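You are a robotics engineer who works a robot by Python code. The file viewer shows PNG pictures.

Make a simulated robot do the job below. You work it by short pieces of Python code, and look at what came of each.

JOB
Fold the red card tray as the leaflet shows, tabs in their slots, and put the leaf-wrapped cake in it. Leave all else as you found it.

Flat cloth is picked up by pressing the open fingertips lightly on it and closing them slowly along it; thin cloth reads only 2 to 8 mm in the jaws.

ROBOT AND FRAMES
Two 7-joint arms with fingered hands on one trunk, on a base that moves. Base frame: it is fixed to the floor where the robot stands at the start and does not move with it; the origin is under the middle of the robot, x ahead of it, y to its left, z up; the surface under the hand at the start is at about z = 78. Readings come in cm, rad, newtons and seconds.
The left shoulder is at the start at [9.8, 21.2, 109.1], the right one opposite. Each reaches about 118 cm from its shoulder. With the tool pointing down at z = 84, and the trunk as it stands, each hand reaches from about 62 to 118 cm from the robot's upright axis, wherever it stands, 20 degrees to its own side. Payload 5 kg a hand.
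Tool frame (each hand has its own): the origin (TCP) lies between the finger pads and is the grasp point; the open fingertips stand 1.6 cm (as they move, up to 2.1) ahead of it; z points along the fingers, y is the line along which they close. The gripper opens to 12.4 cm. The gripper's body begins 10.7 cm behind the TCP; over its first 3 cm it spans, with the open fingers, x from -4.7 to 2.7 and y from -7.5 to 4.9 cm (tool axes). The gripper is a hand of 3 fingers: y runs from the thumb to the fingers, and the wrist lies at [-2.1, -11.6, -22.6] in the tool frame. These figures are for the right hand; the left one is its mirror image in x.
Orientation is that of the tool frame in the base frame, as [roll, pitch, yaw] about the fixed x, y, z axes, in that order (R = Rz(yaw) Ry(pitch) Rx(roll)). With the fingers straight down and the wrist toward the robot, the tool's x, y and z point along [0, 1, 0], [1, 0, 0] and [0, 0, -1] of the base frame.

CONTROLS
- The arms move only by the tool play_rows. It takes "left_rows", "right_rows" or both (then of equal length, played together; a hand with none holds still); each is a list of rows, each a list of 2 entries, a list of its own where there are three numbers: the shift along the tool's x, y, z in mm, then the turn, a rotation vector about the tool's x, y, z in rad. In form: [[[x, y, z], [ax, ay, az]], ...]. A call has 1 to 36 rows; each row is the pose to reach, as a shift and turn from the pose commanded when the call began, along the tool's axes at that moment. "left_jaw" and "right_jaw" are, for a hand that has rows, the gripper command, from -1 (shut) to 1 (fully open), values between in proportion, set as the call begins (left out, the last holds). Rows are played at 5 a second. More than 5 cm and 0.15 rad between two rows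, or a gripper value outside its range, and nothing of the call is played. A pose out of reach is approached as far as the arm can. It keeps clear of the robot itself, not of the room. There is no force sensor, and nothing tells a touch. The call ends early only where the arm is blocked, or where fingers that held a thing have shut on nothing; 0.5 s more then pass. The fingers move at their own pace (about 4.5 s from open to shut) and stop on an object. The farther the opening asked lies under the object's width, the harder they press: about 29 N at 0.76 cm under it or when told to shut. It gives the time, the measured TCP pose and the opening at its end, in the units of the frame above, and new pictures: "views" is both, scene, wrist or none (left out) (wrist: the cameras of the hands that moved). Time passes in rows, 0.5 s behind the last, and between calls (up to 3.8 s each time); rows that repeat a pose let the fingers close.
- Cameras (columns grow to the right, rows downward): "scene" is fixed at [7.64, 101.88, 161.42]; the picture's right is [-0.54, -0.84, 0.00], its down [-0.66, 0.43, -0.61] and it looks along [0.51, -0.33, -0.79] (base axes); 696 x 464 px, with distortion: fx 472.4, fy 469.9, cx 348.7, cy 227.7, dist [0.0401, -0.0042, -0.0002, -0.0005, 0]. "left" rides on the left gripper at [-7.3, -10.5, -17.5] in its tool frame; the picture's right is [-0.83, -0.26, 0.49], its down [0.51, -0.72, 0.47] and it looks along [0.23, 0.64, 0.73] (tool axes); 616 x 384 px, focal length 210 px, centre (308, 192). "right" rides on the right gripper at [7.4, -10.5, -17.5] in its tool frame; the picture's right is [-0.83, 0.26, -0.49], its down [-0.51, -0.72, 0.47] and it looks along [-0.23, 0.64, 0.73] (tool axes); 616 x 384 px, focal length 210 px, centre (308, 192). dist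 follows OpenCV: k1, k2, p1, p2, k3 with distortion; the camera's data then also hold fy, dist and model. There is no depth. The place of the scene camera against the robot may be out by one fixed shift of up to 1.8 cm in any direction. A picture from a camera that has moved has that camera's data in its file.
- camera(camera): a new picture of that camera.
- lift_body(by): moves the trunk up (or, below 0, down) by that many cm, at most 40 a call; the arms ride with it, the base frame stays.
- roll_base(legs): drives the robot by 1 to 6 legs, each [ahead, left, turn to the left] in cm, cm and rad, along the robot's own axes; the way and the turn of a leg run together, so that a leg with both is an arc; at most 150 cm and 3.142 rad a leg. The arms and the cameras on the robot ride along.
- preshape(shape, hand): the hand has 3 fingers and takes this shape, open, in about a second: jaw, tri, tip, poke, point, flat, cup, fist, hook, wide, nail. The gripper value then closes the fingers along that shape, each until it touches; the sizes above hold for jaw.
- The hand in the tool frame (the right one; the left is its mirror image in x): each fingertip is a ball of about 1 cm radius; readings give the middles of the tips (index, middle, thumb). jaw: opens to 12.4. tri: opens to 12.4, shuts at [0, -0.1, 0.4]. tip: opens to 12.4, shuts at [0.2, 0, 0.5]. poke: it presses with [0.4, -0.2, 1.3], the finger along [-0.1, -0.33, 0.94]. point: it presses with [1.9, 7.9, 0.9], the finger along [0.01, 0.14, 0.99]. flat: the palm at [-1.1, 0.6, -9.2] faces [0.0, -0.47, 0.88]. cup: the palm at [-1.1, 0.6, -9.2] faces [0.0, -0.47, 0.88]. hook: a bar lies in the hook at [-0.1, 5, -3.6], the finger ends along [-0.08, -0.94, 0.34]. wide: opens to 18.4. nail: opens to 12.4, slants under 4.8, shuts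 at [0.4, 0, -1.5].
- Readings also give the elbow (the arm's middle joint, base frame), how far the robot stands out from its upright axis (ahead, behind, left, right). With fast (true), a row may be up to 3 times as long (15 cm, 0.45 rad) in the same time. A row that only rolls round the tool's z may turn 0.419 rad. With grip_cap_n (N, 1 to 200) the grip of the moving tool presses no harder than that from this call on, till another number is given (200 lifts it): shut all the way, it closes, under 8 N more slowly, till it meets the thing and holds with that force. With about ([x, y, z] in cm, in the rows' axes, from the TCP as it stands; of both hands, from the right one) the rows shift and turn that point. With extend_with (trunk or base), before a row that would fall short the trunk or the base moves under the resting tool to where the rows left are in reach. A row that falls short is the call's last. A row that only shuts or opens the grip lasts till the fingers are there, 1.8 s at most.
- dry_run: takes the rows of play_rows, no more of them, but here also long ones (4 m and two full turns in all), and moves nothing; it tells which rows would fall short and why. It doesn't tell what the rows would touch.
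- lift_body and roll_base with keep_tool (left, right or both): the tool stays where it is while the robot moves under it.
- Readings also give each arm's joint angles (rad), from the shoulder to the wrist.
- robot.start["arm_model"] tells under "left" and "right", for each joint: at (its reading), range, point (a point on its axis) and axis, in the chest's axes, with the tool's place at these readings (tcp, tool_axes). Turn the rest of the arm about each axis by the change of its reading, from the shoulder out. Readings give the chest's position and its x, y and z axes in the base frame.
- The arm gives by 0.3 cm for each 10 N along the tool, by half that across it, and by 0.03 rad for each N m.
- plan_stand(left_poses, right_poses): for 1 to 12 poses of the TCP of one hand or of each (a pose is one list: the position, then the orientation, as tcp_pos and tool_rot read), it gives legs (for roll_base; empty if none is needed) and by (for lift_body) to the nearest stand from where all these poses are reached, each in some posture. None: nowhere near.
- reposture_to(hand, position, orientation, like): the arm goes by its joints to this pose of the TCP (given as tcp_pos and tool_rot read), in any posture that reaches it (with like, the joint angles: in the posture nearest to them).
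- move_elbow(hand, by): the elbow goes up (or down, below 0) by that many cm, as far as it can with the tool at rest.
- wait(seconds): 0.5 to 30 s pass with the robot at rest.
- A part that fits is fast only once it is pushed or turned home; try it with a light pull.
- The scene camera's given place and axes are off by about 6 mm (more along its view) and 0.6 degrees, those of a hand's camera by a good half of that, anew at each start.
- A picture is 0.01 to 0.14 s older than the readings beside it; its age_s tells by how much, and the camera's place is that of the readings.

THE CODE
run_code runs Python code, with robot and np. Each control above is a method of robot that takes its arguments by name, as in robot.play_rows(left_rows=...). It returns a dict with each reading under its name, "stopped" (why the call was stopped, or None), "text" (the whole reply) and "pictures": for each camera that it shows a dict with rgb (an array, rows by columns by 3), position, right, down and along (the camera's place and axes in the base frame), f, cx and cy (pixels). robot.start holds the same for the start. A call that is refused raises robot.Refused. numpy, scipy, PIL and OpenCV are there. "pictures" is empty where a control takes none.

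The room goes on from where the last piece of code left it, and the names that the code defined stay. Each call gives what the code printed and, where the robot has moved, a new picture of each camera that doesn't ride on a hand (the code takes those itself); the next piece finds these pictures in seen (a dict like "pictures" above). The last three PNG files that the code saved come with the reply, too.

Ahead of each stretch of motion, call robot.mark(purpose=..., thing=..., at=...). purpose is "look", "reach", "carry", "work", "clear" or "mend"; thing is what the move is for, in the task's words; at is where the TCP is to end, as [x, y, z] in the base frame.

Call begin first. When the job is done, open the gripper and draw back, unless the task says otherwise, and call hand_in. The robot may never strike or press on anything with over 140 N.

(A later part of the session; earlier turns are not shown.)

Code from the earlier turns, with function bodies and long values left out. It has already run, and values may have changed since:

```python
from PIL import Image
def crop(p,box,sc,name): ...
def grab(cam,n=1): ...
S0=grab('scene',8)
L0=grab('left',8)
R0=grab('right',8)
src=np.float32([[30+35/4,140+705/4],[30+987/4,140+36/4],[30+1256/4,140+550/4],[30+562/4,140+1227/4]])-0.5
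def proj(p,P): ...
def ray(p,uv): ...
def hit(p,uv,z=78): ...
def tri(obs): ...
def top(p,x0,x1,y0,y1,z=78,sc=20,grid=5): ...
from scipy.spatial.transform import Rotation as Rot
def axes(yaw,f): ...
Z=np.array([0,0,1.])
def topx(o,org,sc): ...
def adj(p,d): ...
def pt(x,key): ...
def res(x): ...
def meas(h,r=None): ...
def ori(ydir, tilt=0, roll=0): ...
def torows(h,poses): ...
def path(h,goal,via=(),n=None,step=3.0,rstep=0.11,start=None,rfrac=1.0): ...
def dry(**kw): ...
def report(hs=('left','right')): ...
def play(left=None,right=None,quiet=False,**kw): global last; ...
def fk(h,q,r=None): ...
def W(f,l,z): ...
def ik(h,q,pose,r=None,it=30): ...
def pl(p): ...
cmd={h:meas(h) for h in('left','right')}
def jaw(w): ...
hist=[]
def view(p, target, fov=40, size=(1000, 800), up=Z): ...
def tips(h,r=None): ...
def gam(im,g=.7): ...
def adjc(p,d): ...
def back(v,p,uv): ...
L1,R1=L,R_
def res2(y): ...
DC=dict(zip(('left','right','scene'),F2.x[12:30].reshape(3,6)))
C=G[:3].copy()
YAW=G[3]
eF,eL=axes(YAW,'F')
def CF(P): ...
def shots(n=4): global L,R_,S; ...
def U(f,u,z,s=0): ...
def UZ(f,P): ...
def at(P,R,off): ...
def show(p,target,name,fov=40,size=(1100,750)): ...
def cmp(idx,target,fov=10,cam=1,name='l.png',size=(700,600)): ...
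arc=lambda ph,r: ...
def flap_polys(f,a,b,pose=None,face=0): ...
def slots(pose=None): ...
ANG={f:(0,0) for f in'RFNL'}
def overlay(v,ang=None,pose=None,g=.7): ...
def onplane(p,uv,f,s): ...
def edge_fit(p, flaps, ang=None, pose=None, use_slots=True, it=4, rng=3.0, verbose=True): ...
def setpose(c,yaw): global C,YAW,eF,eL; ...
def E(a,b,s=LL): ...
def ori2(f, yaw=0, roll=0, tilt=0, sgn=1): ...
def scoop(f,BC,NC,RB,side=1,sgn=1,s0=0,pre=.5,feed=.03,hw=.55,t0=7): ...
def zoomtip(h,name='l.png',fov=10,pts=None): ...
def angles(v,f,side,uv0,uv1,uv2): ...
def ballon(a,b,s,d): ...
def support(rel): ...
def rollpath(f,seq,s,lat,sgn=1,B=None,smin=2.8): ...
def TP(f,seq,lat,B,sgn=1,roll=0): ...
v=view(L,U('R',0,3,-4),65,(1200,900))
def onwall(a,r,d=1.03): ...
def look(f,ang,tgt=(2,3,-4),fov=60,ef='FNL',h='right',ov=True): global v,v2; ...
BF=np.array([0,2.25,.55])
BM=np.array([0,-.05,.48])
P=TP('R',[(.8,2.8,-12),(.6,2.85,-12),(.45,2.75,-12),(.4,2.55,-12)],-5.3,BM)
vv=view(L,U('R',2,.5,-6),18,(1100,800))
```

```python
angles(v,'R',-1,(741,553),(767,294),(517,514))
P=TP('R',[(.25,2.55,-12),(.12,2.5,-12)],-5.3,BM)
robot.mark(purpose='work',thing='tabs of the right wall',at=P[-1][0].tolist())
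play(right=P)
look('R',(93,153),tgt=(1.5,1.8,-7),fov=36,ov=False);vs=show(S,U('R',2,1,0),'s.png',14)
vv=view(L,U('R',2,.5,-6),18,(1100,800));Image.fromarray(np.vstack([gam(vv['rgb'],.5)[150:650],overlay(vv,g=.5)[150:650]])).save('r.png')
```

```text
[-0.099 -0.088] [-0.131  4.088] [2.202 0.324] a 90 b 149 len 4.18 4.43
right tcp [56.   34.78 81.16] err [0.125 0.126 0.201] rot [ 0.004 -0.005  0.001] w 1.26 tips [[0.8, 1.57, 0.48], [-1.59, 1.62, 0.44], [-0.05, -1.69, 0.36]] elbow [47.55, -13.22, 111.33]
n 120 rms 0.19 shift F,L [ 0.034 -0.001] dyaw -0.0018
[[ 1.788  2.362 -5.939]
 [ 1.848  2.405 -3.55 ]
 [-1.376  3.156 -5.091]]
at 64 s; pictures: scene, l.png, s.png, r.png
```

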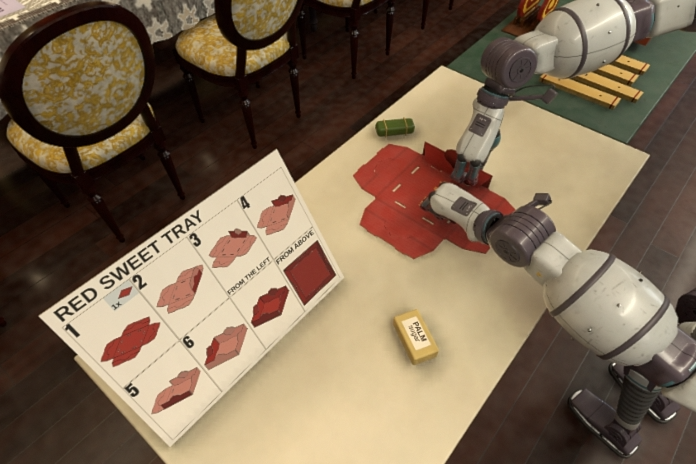

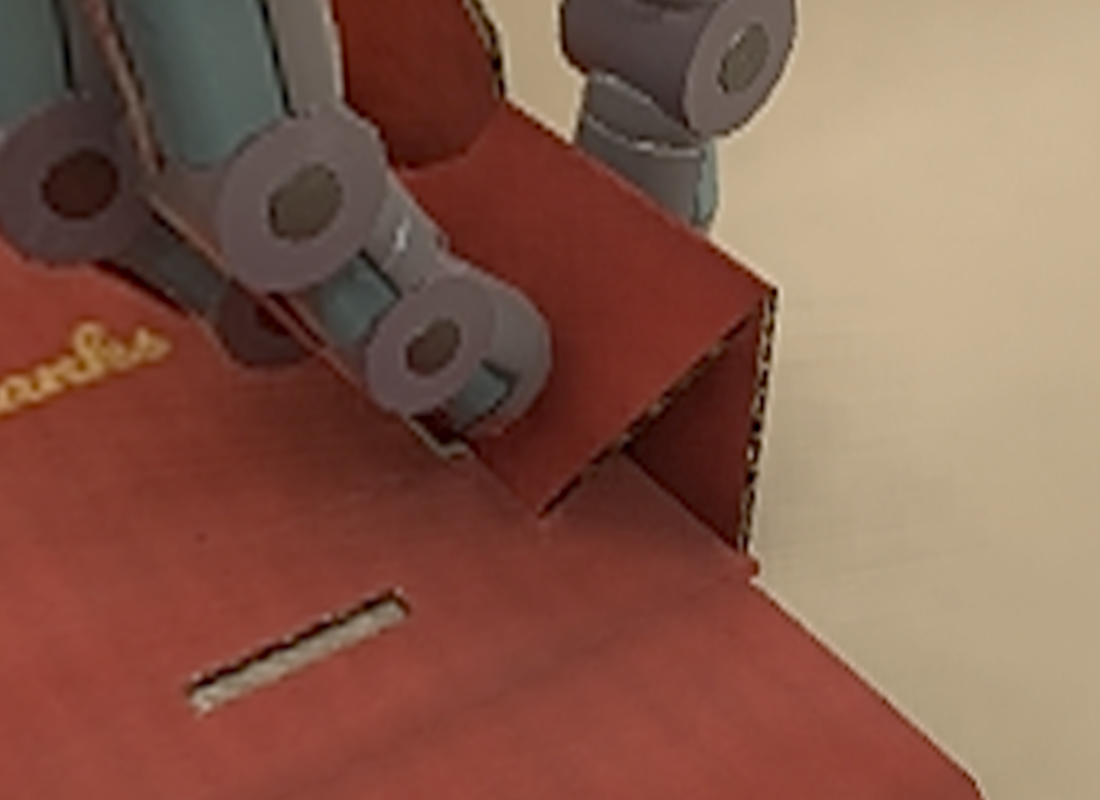

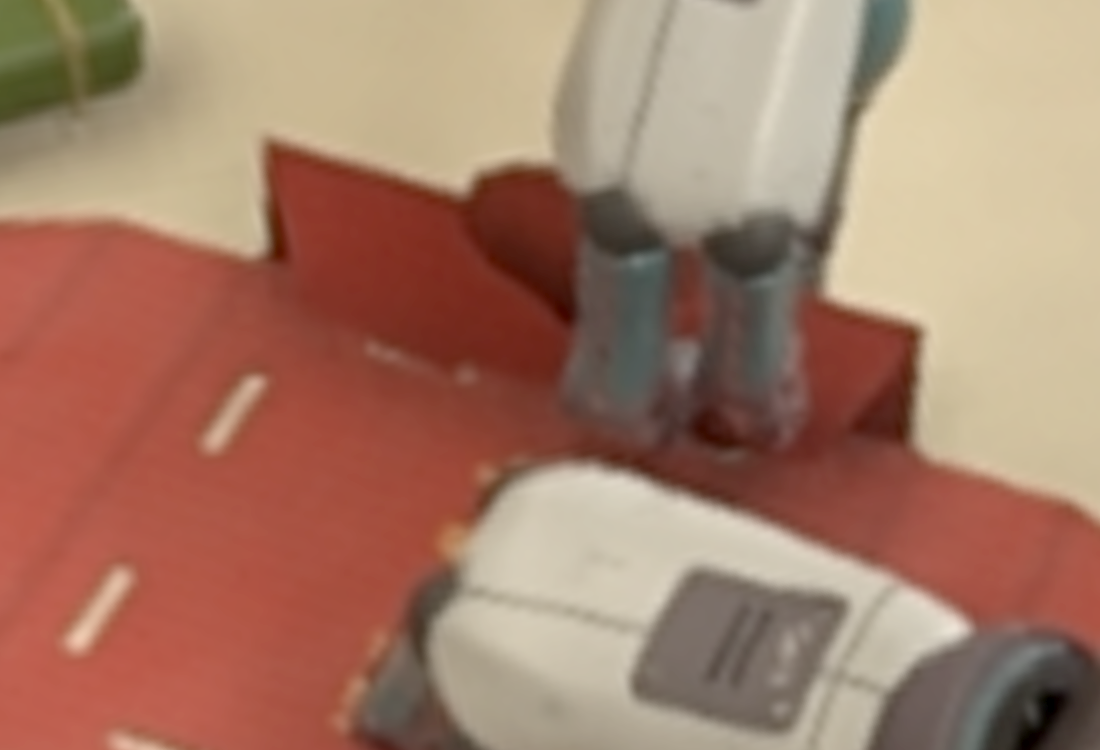

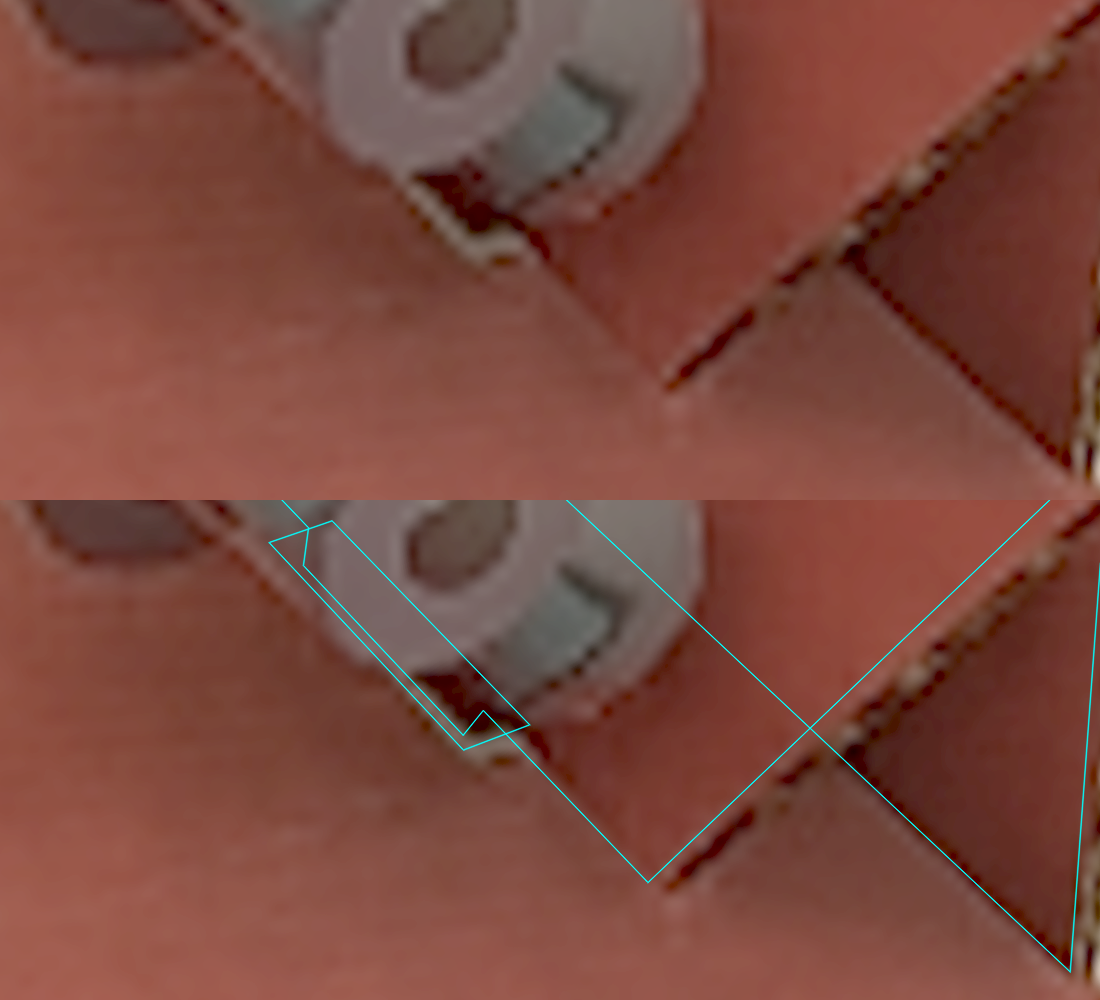

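```python
angles(v,'R',-1,(741,553),(771,292),(540,516))
P=TP('R',[(.2,2.3,-12)],-5.3,BM)
play(right=P)
P=TP('R',[(.3,2.55,-12),(.35,2.7,-12),(.4,2.8,-11),(.4,2.9,-10)],-5.3,BM)
robot.mark(purpose='clear',thing='right wall of the red card tray',at=P[-1][0].tolist())
play(right=P,right_jaw=jaw(4))
look('R',(90,153),tgt=(1.5,1.8,-7),fov=36,ov=False);vs=show(S,U('R',2,1,0),'s.png',14)
```

```text
[-0.099 -0.091] [-0.192  4.093] [1.83  0.102] a 89 b 154 len 4.18 4.47
right tcp [56.02 34.76 81.05] err [0.169 0.03  0.291] rot [ 0.004 -0.005  0.001] w 1.26 tips [[0.8, 1.57, 0.48], [-1.59, 1.62, 0.44], [-0.05, -1.69, 0.36]] elbow [47.81, -13.29, 111.53]
right tcp [55.82 34.85 81.4 ] err [ 0.025 -0.055  0.036] rot [-0.002 -0.001  0.   ] w 3.93 tips [[0.79, 3.0, 0.51], [-1.58, 2.88, 0.45], [0.05, -3.1, 0.35]] elbow [47.55, -13.64, 111.09]
n 121 rms 0.19 shift F,L [ 0.037 -0.002] dyaw -0.0016
[[ 3.336  2.371 -6.083]
 [ 3.229  2.451 -3.713]
 [-2.641  3.6   -5.343]]
at 65 s; pictures: scene, l.png, r.png, s.png
```

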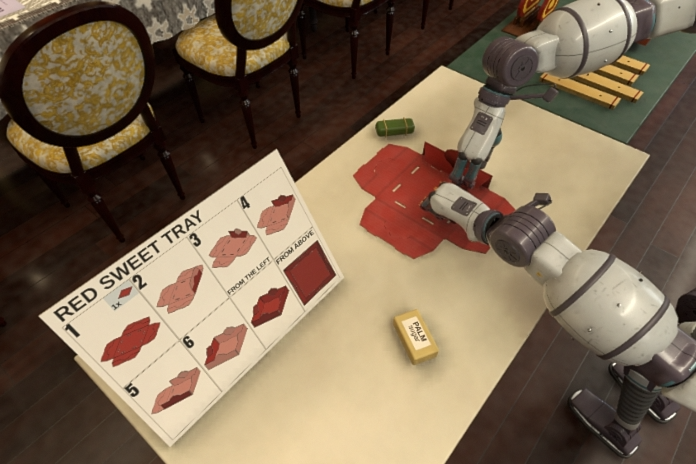

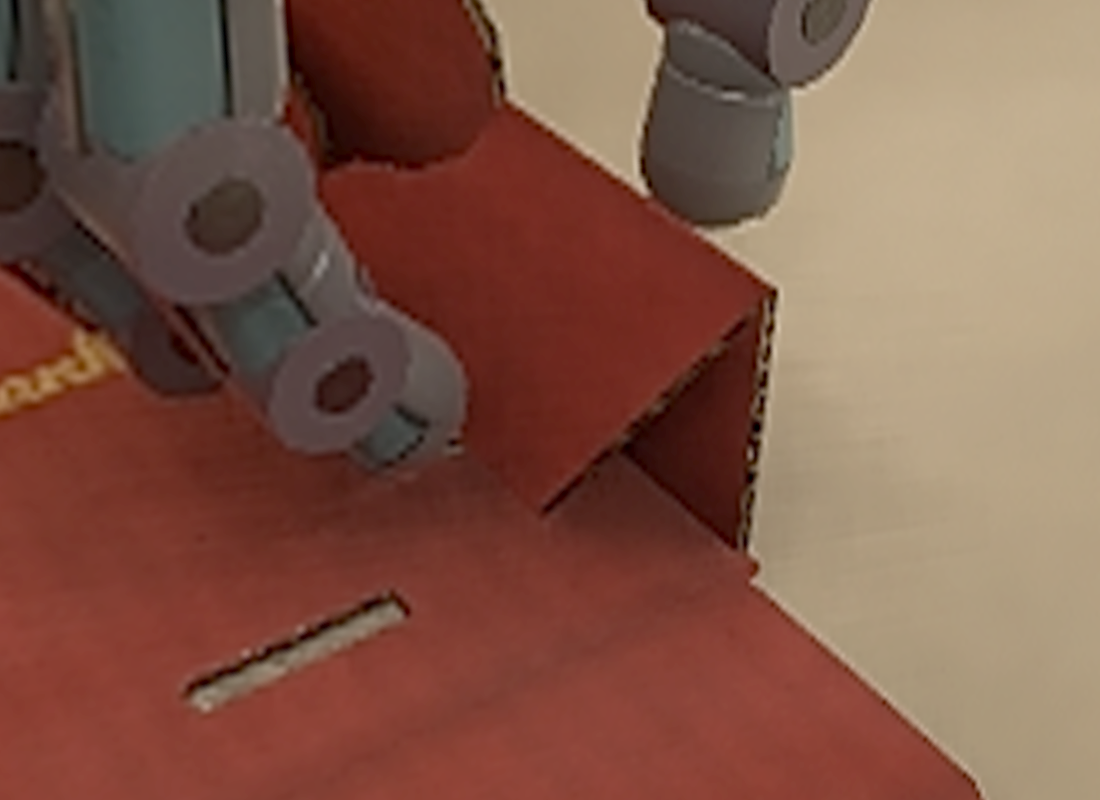

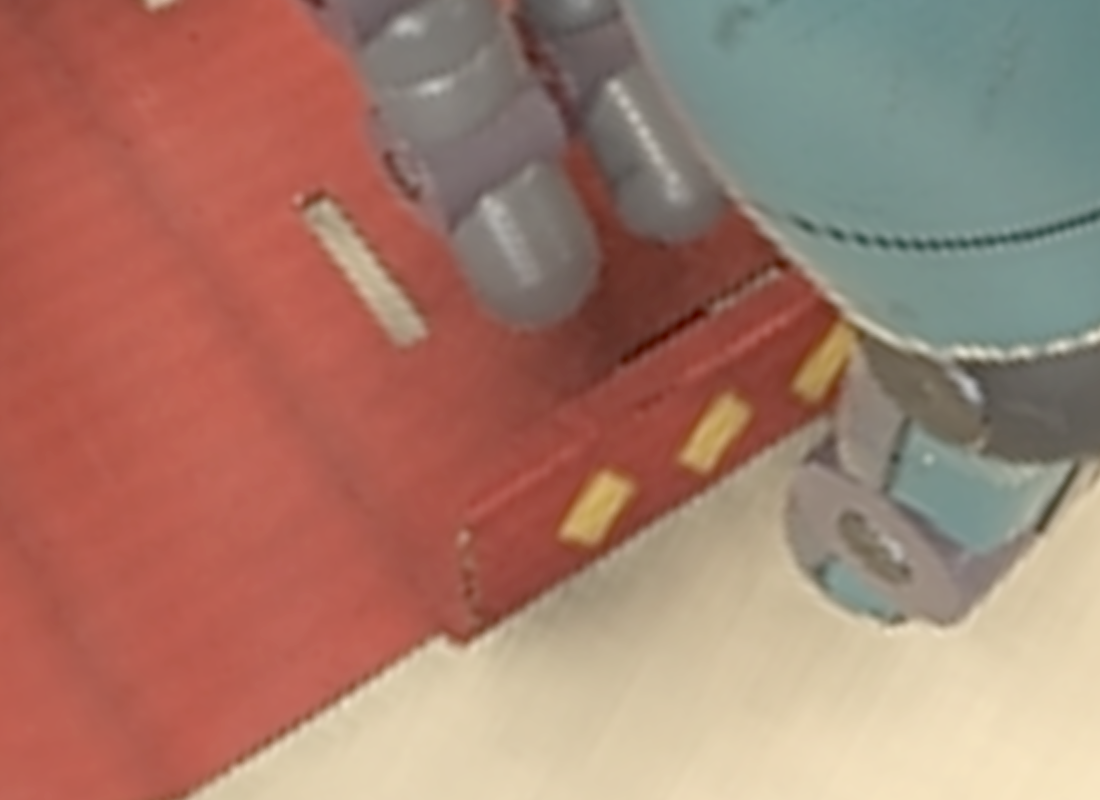

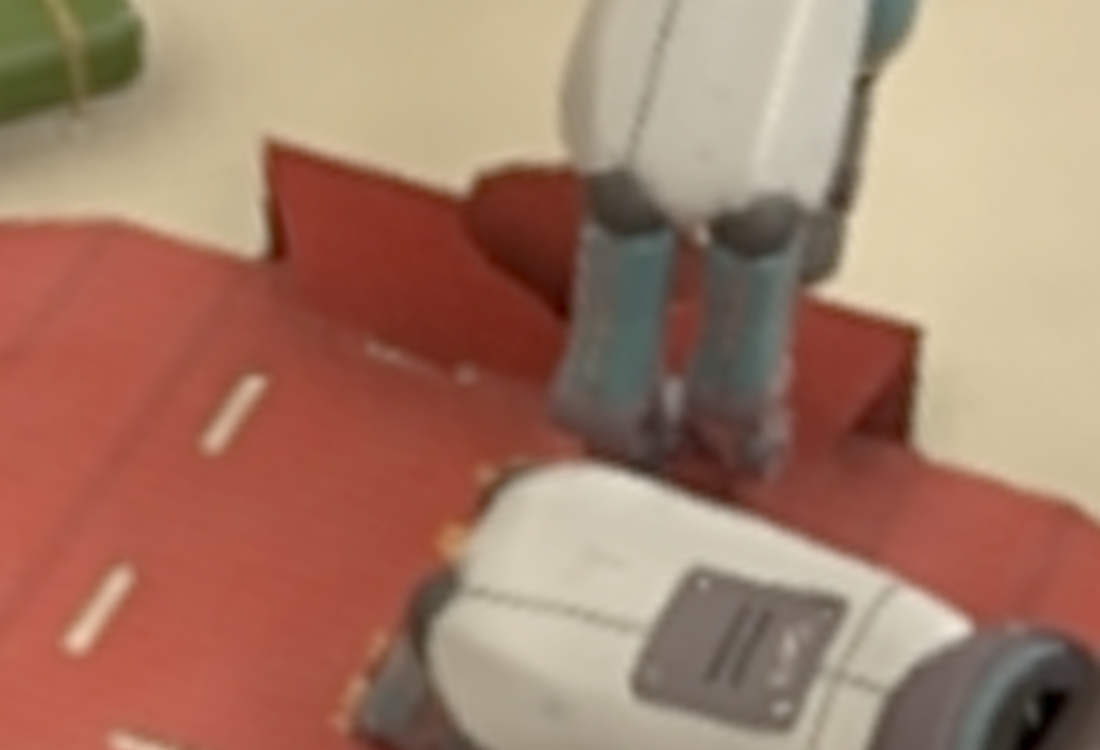

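```python
ANG['R']=(89,154)
for i,hh in enumerate(hist):print(i,hh[3]['t'],hh[3]['right_gripper_width'],end=' | ')
def tooljoint(i,tgt,fov,size,uv,x):
    hh=hist[i];vv=view(hh[1],U('R',*tgt),fov,size);p,R=meas('right',hh[3]);o=R.T@(vv['position']-p);d=R.T@ray(vv,uv);return o+d*(x-o[0])/d[0]
i65=[i for i,hh in enumerate(hist) if hh[3]['right_gripper_width']==6.48][0]
i14=[i for i,hh in enumerate(hist) if hh[3]['right_gripper_width']==1.43][0]
print()
for nm,uv,x in[('iPIP',(572,281),2.2),('iDIP',(546,430),1.9),('mPIP',(432,235),-.5),('mDIP',(455,398),-.6),('tIP',(863,374),1.2)]:print(6.5,nm,tooljoint(i65,(0,3,-4),65,(1200,900),uv,x))
for nm,uv,x in[('iPIP',(281,192),2.2),('iDIP',(414,336),1.9),('mPIP',(68,178),-.5),('mDIP',(258,312),-.6),('tIP',(735,52),1.2)]:print(1.4,nm,tooljoint(i14,(1.5,1.8,-7),36,(1100,800),uv,x))
for nm,uv,x in[('iPIP',(222,215),2.2),('iDIP',(342,384),1.9),('tIP',(825,15),1.2)]:print(4,nm,tooljoint(-1,(1.5,1.8,-7),36,(1100,800),uv,x))
# cake and leaflet
La,Ra,Sa=adjc(L0,DC['left']),adjc(R0,DC['right']),adjc(S0,DC['scene'])
print('cake',CF(tri([(La,(280+410/6,75+125/6)),(Ra,(590/5,85+190/5)),(Sa,(345+350/7,110+122/7))])[0]))
print('leaflet top right',CF(tri([(Sa,src[1]+.5),(adjc(L1,DC['left']),(226/2.5,353/2.5)),(adjc(R1,DC['right']),(1279/2.5,13/2.5))])[0]),CF(hit(Sa,src[2]+.5)))
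print('sugar',CF(hit(Sa,(416,335),80)),'table',CF(hit(Sa,(442,66))),CF(hit(Sa,(648,155))))
```

```text
0 11.8 2.95 | 1 13.5 2.95 | 2 14.9 3.08 | 3 14.9 3.08 | 4 16.2 3.15 | 5 17.9 3.12 | 6 19.6 3.05 | 7 19.6 3.05 | 8 24.1 3.15 | 9 26.6 3.15 | 10 28.1 3.16 | 11 29.8 3.07 | 12 33.1 3.12 | 13 37.0 9.12 | 14 38.9 9.08 | 15 43.0 1.38 | 16 44.6 0.12 | 17 46.6 0.06 | 18 49.7 6.48 | 19 51.7 6.47 | 20 54.6 2.49 | 21 56.2 2.69 | 22 57.4 2.72 | 23 58.0 2.65 | 24 59.2 2.58 | 25 61.4 1.59 | 26 62.7 1.43 | 27 63.6 1.26 | 28 65.4 3.93 | 
6.5 iPIP [ 2.2    5.265 -4.038]
6.5 iDIP [ 1.9    4.908 -0.843]
6.5 mPIP [-0.5    6.893 -4.04 ]
6.5 mDIP [-0.6   5.7  -0.51]
6.5 tIP [ 1.2   -5.396 -1.85 ]
1.4 iPIP [ 2.2    3.785 -3.934]
1.4 iDIP [ 1.9    2.719 -0.978]
1.4 mPIP [-0.5    5.257 -3.54 ]
1.4 mDIP [-0.6    3.731 -0.434]
1.4 tIP [ 1.2   -2.908 -1.78 ]
4 iPIP [ 2.2    4.808 -3.902]
4 iDIP [ 1.9    4.029 -0.818]
4 tIP [ 1.2   -4.092 -1.732]
cake [ 19.561 -12.112  79.701]
leaflet top right [ 15.957  30.475 104.379] [ 1.245 30.696 78.   ]
sugar [-17.683  32.765  80.   ] table [ 26.175 -44.911  78.   ] [-33.854 -43.914  78.   ]
at 65 s; pictures: none, as the robot has not moved
```

```python
setpose(C+.04*eF-.08*eL,YAW)
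up=(cmd['left'][0]+7*Z+2.5*eF+1*eL,cmd['left'][1]@Rot.from_rotvec([.25,0,0]).as_matrix())
P0=path('left',up,via=[cmd['left'][0]+4*Z],n=4)
LF=np.array([.3,4.0,.55])
gF=at(U('F',-11,2.2,.3),ori2('F',0,0,43,-1),LF)
P1=path('left',gF,via=[W(10,6,93),W(19,4,92)],start=up,n=15)
def rotabout(pose,pt,axis,deg):
    Rr=Rot.from_rotvec(np.array(axis)*np.radians(deg)).as_matrix();return (pt+Rr@(pose[0]-pt),Rr@pose[1])
pinch=at(U('R',.35,2.4,-5.3),ori2('R',0,0,10),BM)
Pr=path('right',pinch,n=5)
lift=[rotabout(pinch,W(0,18.35,78),-eF,d) for d in(1,3,6,9,12,14,15.5)]
print(CF(lift[-1][0]))
test=[at(U('F',-5.8,1.5,.3),ori2('F',0,0,43,-1),LF),at(U('F',-.6,4,.3),ori2('F',0,0,35,-1),LF),at(U('F',-8,4.5,5.3),ori2('F',0,0,40,-1),BM),at(U('F',0,2.4,5.3),ori2('F',0,0,-12,-1),BM)]
r=dry(left=P0+P1+test);r2=dry(right=Pr+lift)
if 'every row' in r['text'] and 'every row' in r2['text']:
    robot.mark(purpose='reach',thing='far flap of the red card tray',at=gF[0].tolist())
    play(left=P0,right=Pr[:4],quiet=True);last=robot.preshape(shape='jaw',hand='left')
    play(left=P1,right=Pr[4:],left_jaw=jaw(6),right_jaw=-1,grip_cap_n=12)
    look('F',(0,0),tgt=(-4,1,0),fov=70,h='left',ef='NL');print(UZ('R',tips('right')))
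```

```text
[-5.3   -7.393 88.129]
every row is in reach
left fingertips at the last pose, as now bent (base frame): [[66.3, 52.6, 80.4], [63.8, 53.6, 86.3], [64.6, 51.6, 85.6]]
every row is in reach
right fingertips at the last pose, as now bent (base frame): [[53.8, 38.8, 87.3], [56.1, 39.5, 87.3], [56.4, 33.3, 88.1]]
left tcp [75.41 50.23 83.14] err [ 0.105 -0.15  -0.19 ] rot [-0.002  0.002 -0.   ] w 6.05 tips [[-0.79, 3.99, 0.55], [1.47, 4.04, 0.58], [-0.08, -4.13, 0.27]] elbow [37.73, 46.71, 107.29]
right tcp [56.21 34.59 80.89] err [ 0.287 -0.044  0.009] rot [0.    0.002 0.001] w 0.63 tips [[0.85, 0.85, 0.46], [-1.46, 1.17, 0.43], [0.01, -1.72, 0.33]] elbow [45.09, -19.97, 104.87]
n 94 rms 0.2 shift F,L [-0.218 -0.208] dyaw 0.0105
[[-11.041   2.012  -0.969]
 [-11.057   1.954   1.291]
 [ -5.305   7.766  -0.251]]
[[ 1.103  2.587 -5.891]
 [ 1.416  2.668 -3.582]
 [-1.449  2.265 -5.049]]
at 73 s; pictures: scene, l.png, r.png
```

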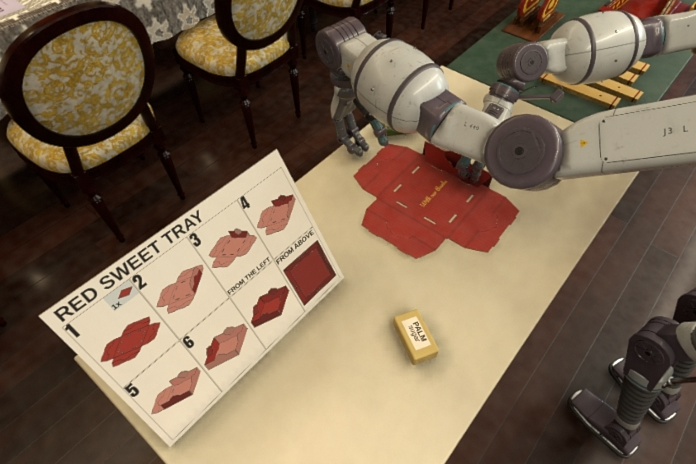

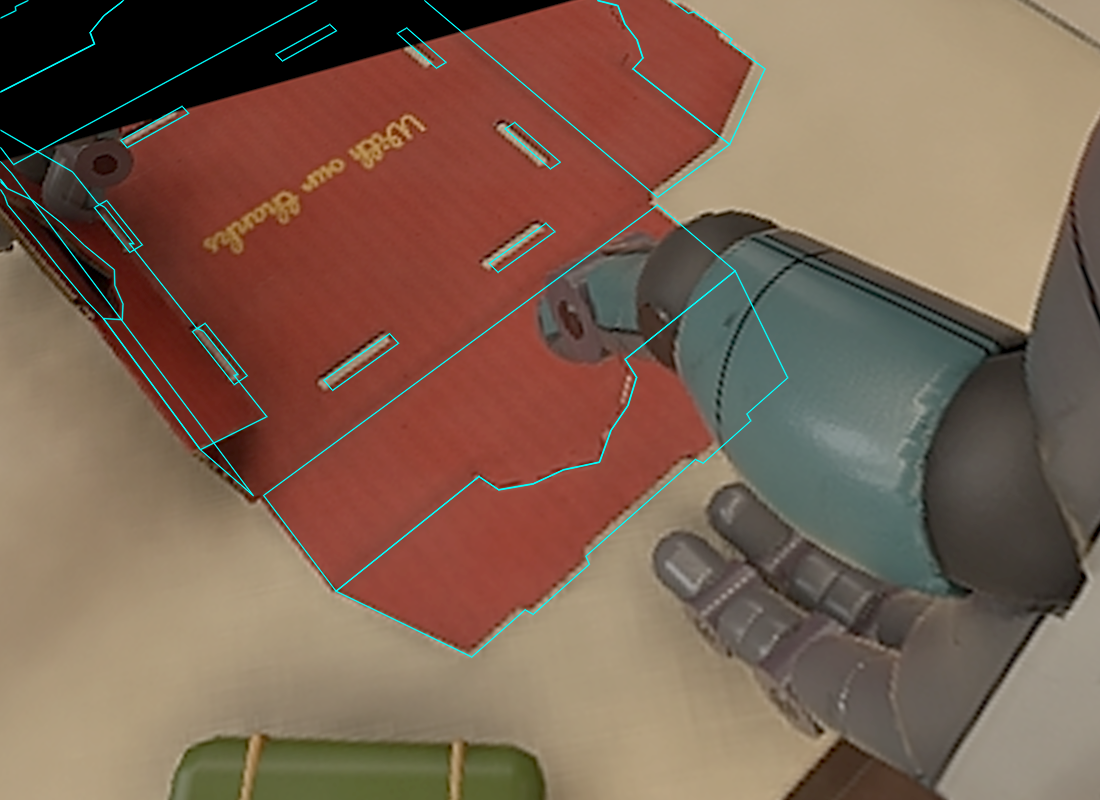

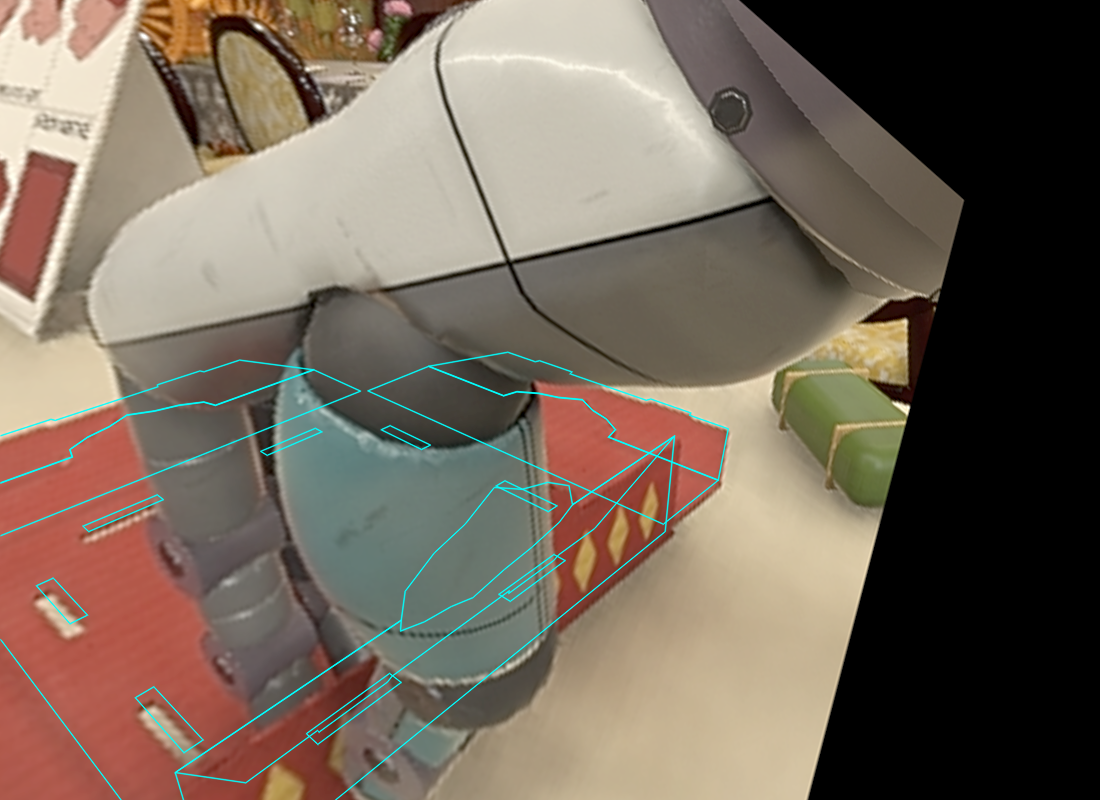

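```python
setpose(C-.2*eF-.3*eL,YAW+.01)
robot.mark(purpose='carry',thing='red card tray',at=lift[-1][0].tolist())
Pl=path('left',at(U('F',-10.2,1.65,.3),ori2('F',0,0,43,-1),LF),n=7)
play(right=lift,left=Pl)
shots(4)
def tilted(v,pt,axis,deg):
    q=dict(v);Rr=Rot.from_rotvec(-np.array(axis)*np.radians(deg)).as_matrix();q['position']=pt+Rr@(v['position']-pt)
    for k in('right','down','along'):q[k]=Rr@v[k]
    return q
v=view(L,U('F',-4,4,0),70,(1100,800));Image.fromarray(overlay(tilted(v,W(0,18.35,78),-eF,15.5))).save('l.png')
vs=view(S,W(3,0,81),28,(1200,800));Image.fromarray(overlay(tilted(vs,W(0,18.35,78),-eF,15.5))).save('s.png')
```

```text
left tcp [74.5  49.87 82.65] err [ 0.11  -0.085 -0.13 ] rot [-0.     0.    -0.001] w 6.05 tips [[-0.79, 3.99, 0.55], [1.47, 4.04, 0.58], [-0.08, -4.13, 0.27]] elbow [36.75, 47.34, 106.59]
right tcp [55.44 36.28 88.23] err [ 0.051 -0.042  0.101] rot [-0.004  0.004 -0.005] w 0.6 tips [[0.85, 0.85, 0.46], [-1.46, 1.17, 0.43], [0.01, -1.72, 0.33]] elbow [49.16, -14.7, 113.31]
at 75 s; pictures: scene, l.png, s.png
```

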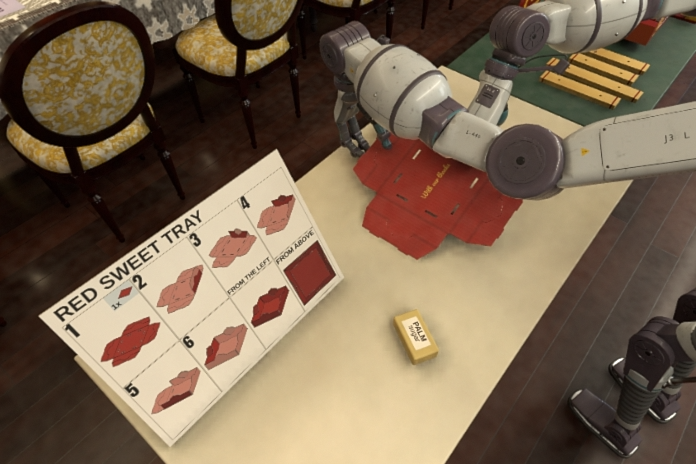

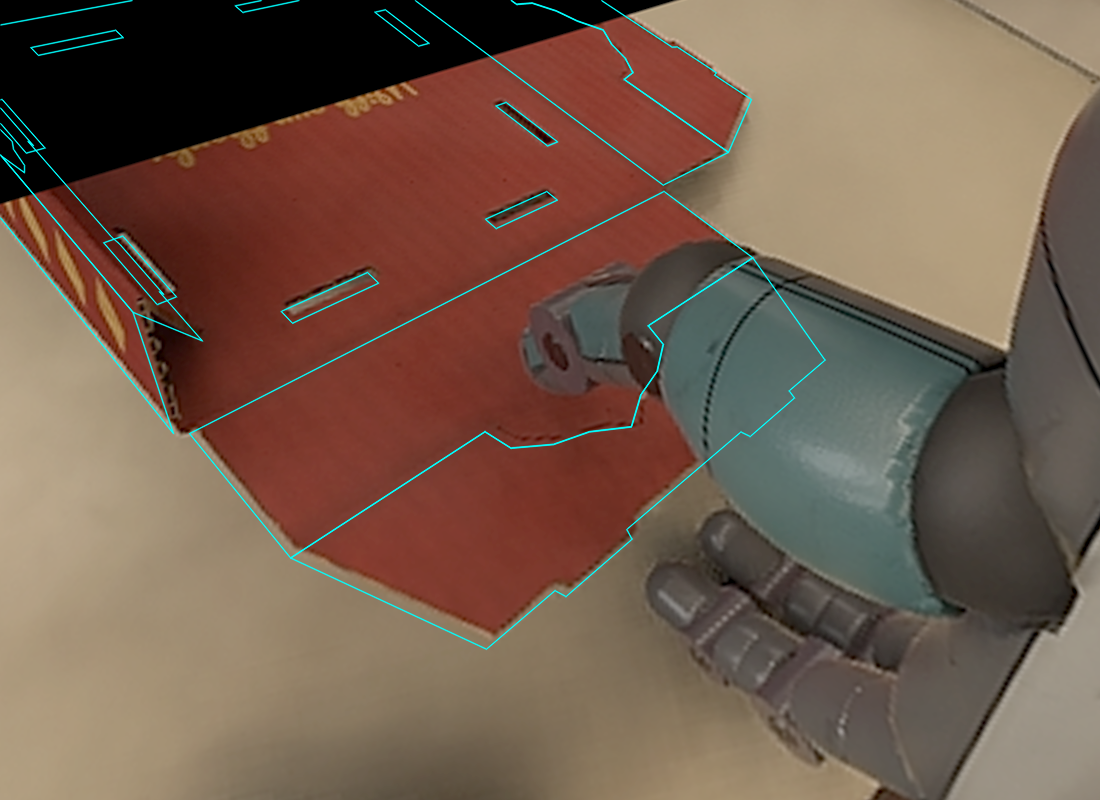

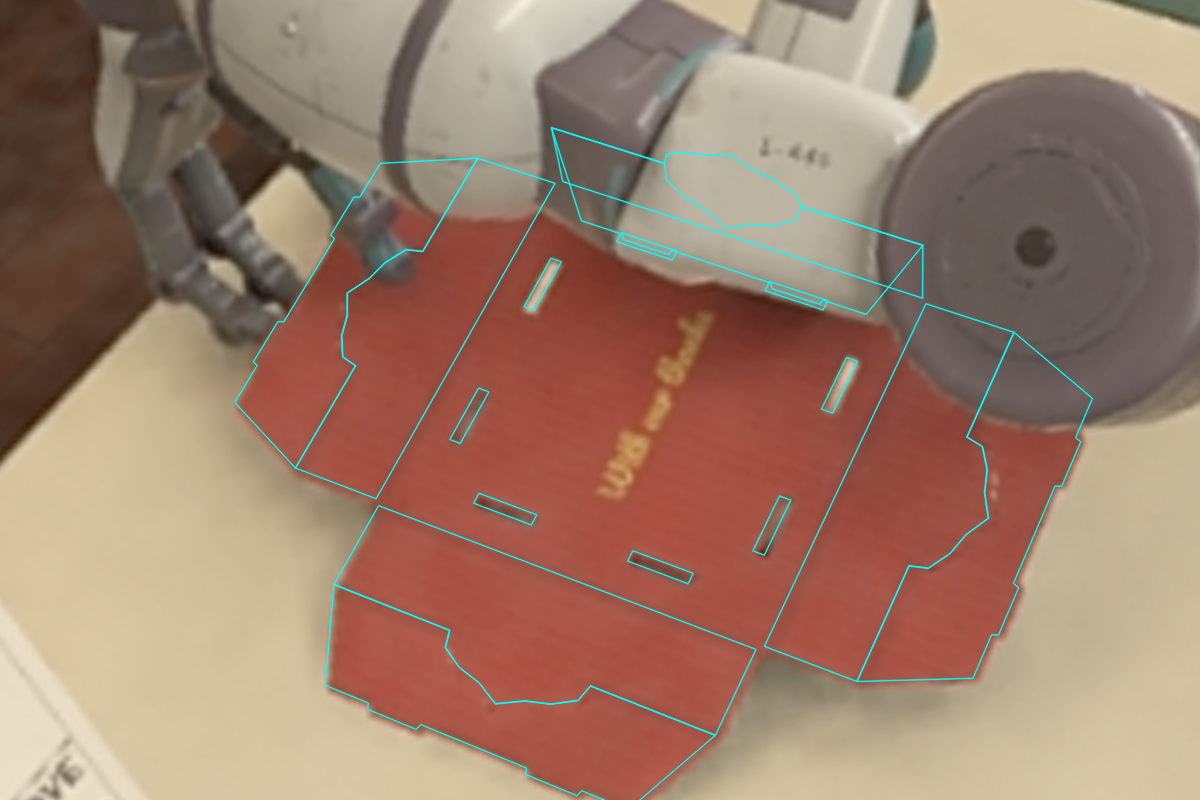

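```python
Pl=TP('F',[(-9,1.6,43),(-7.4,1.55,43),(-6.1,1.55,43),(-5.7,1.55,43)],.3,LF,-1)
rest=rotabout(pinch,W(-18.35,0,78),-eL,5)
Pr=[lift[-1]]*3+path('right',rest,n=6)
robot.mark(purpose='reach',thing='far flap of the red card tray',at=Pl[-1][0].tolist())
play(left=Pl,right=Pr)
RF=np.array([0,4.75,.55])
press=at(U('R',7,.75,-3.8),ori2('R',0,0,-4),RF)
Pr=[]
for i in range(1,15):
    k=i/14;y=1.1+3.65*min(1,i/12.5)
    Pr.append(at(U('R',np.interp(k,[0,.15,.9,1],[1.5,2.1,7,7]),np.interp(k,[0,.25,.6,.85,1],[3.7,3.5,3.2,2.1,.75]),-5.3+1.5*min(1,max(0,k-.2)/.6)),ori2('R',0,0,10-14*min(1,k/.8)),np.array([0,y,.55])))
shots(2);vs=show(S,W(3,0,81),'s.png',28)
```

```text
left tcp [70.29 48.5  82.7 ] err [ 0.177 -0.055  0.02 ] rot [-0.     0.    -0.001] w 6.06 tips [[-0.79, 3.99, 0.55], [1.47, 4.04, 0.58], [-0.08, -4.13, 0.27]] elbow [31.89, 49.26, 103.9]
right tcp [55.88 34.49 82.18] err [ 0.243 -0.051  0.162] rot [ 0.001  0.003 -0.003] w 0.6 tips [[0.85, 0.85, 0.46], [-1.46, 1.17, 0.43], [0.01, -1.72, 0.33]] elbow [45.64, -21.48, 105.83]
at 77 s; pictures: scene, s.png
```

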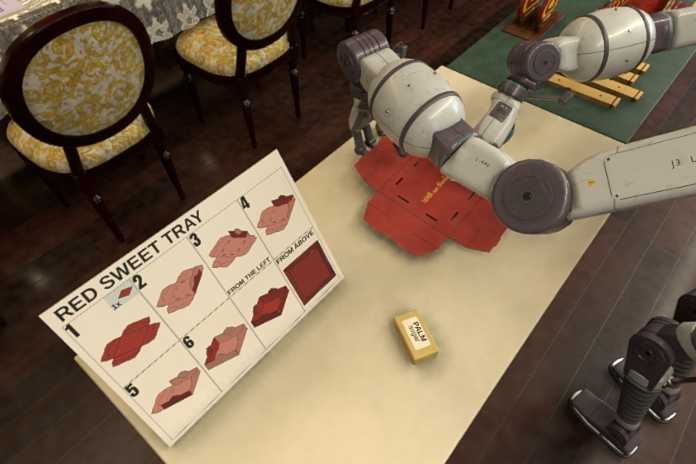

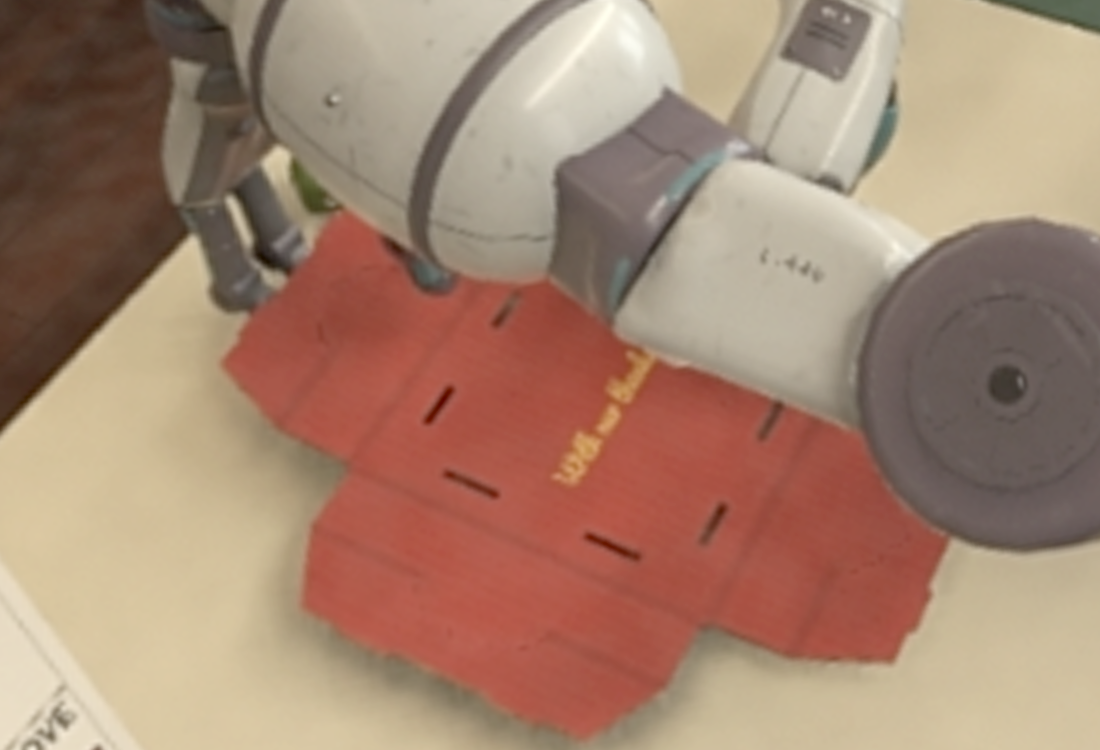

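```python
robot.mark(purpose='work',thing='base of the red card tray',at=Pr[-1][0].tolist())
play(right=Pr,right_jaw=jaw(7.5))
look('F',(22,20),tgt=(-2,1,0),fov=70,h='left',ef='NL');print(UZ('R',tips('right')))
vs=view(S,W(3,0,80),28,(1100,750));Image.fromarray(overlay(vs)).save('s.png')
```

```text
right tcp [56.75 36.67 80.27] err [0.016 0.052 0.64 ] rot [ 0.018  0.002 -0.004] w 7.34 tips [[0.88, 4.63, 0.48], [-1.6, 4.54, 0.38], [-0.02, -4.81, 0.31]] elbow [46.88, -13.69, 109.52]
n 71 rms 0.34 shift F,L [-0.305 -0.087] dyaw 0.0164
[[-5.725  1.455 -0.892]
 [-5.772  1.432  1.428]
 [-0.002  7.222 -0.186]]
[[ 6.946  1.544 -4.628]
 [ 6.852  1.658 -2.149]
 [-2.475  2.213 -3.767]]
at 81 s; pictures: scene, l.png, r.png, s.png
```

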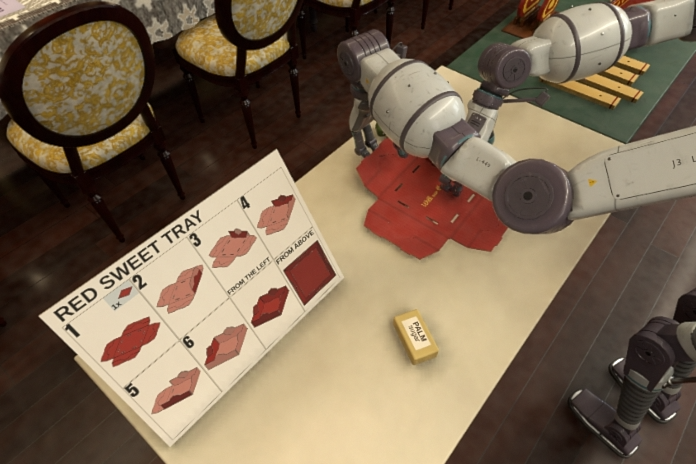

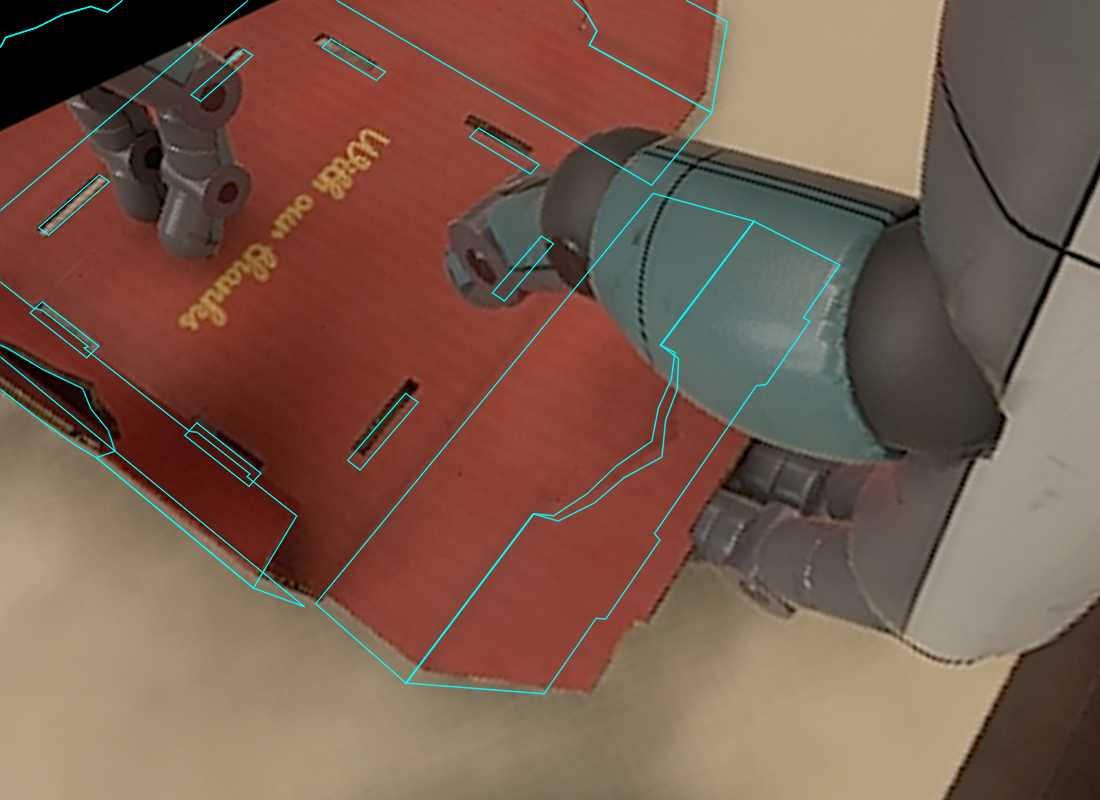

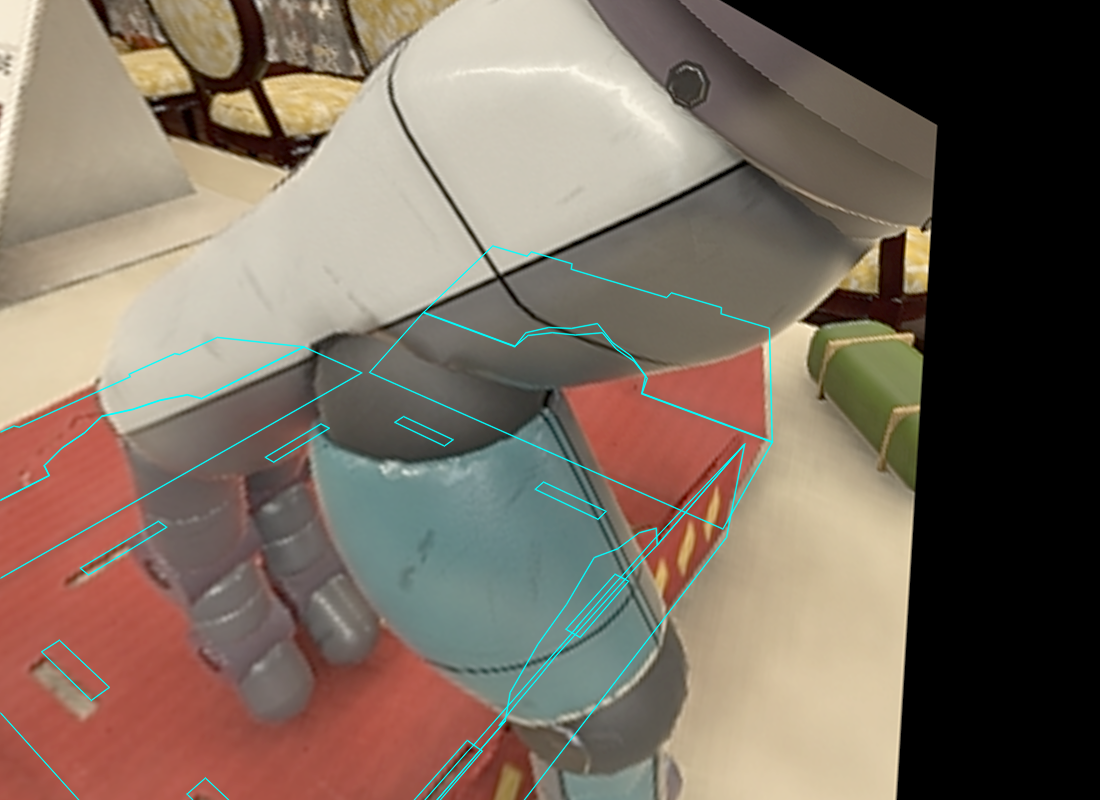

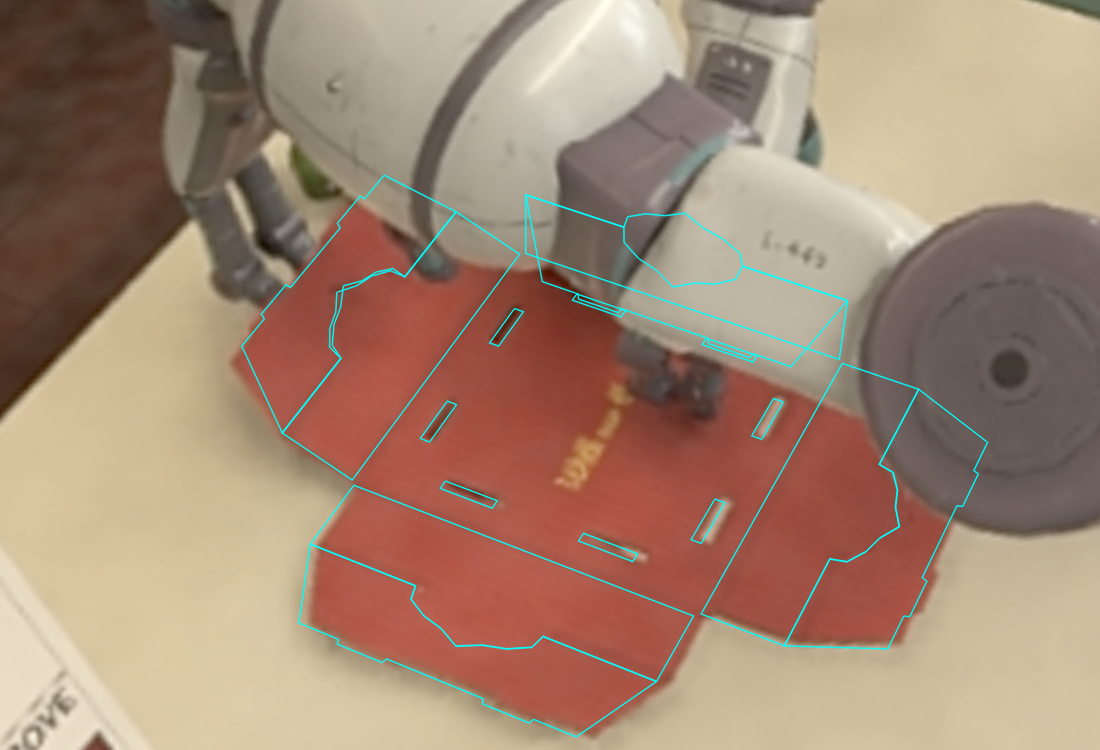

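```python
setpose(C-.3*eF-.15*eL,YAW+.016)
Pl=TP('F',[(*onwall(a,r,.95),t) for a,r,t in[(30,5.3,43),(40,5.0,42),(51,4.8,40),(63,4.6,38),(75,4.5,36),(85,4.4,35)]],.3,LF,-1)
print(Pl[0][0]-cmd['left'][0])
robot.mark(purpose='work',thing='far wall of the red card tray',at=Pl[-1][0].tolist())
play(left=Pl,right=[(cmd['right'][0]-.3*Z,cmd['right'][1])])
look('F',(85,5),tgt=(0,3,0),fov=70,h='left',ef='NL');print(UZ('R',tips('right')))
vs=view(S,W(3,0,80),28,(1100,750));Image.fromarray(overlay(vs)).save('s.png')
```

```text
[-0.903 -0.252  0.307]
left tcp [65.43 46.82 85.03] err [ 0.139 -0.13  -0.045] rot [ 0.    -0.003 -0.002] w 5.9 tips [[-0.75, 3.9, 0.54], [1.59, 3.79, 0.5], [-0.08, -4.13, 0.27]] elbow [24.74, 52.53, 101.15]
right tcp [56.84 36.82 79.95] err [0.106 0.202 0.62 ] rot [0.027 0.006 0.002] w 7.42 tips [[0.8, 4.66, 0.45], [-1.46, 4.72, 0.41], [-0.02, -4.81, 0.31]] elbow [46.68, -13.84, 109.41]
n 68 rms 0.19 shift F,L [-0.012  0.239] dyaw 0.0181
[[-1.349  4.361 -0.927]
 [-1.287  4.454  1.413]
 [ 5.088  9.166 -0.238]]
[[ 7.311  1.3   -4.18 ]
 [ 7.341  1.344 -1.919]
 [-2.155  1.845 -3.493]]
at 82 s; pictures: scene, l.png, r.png, s.png
```

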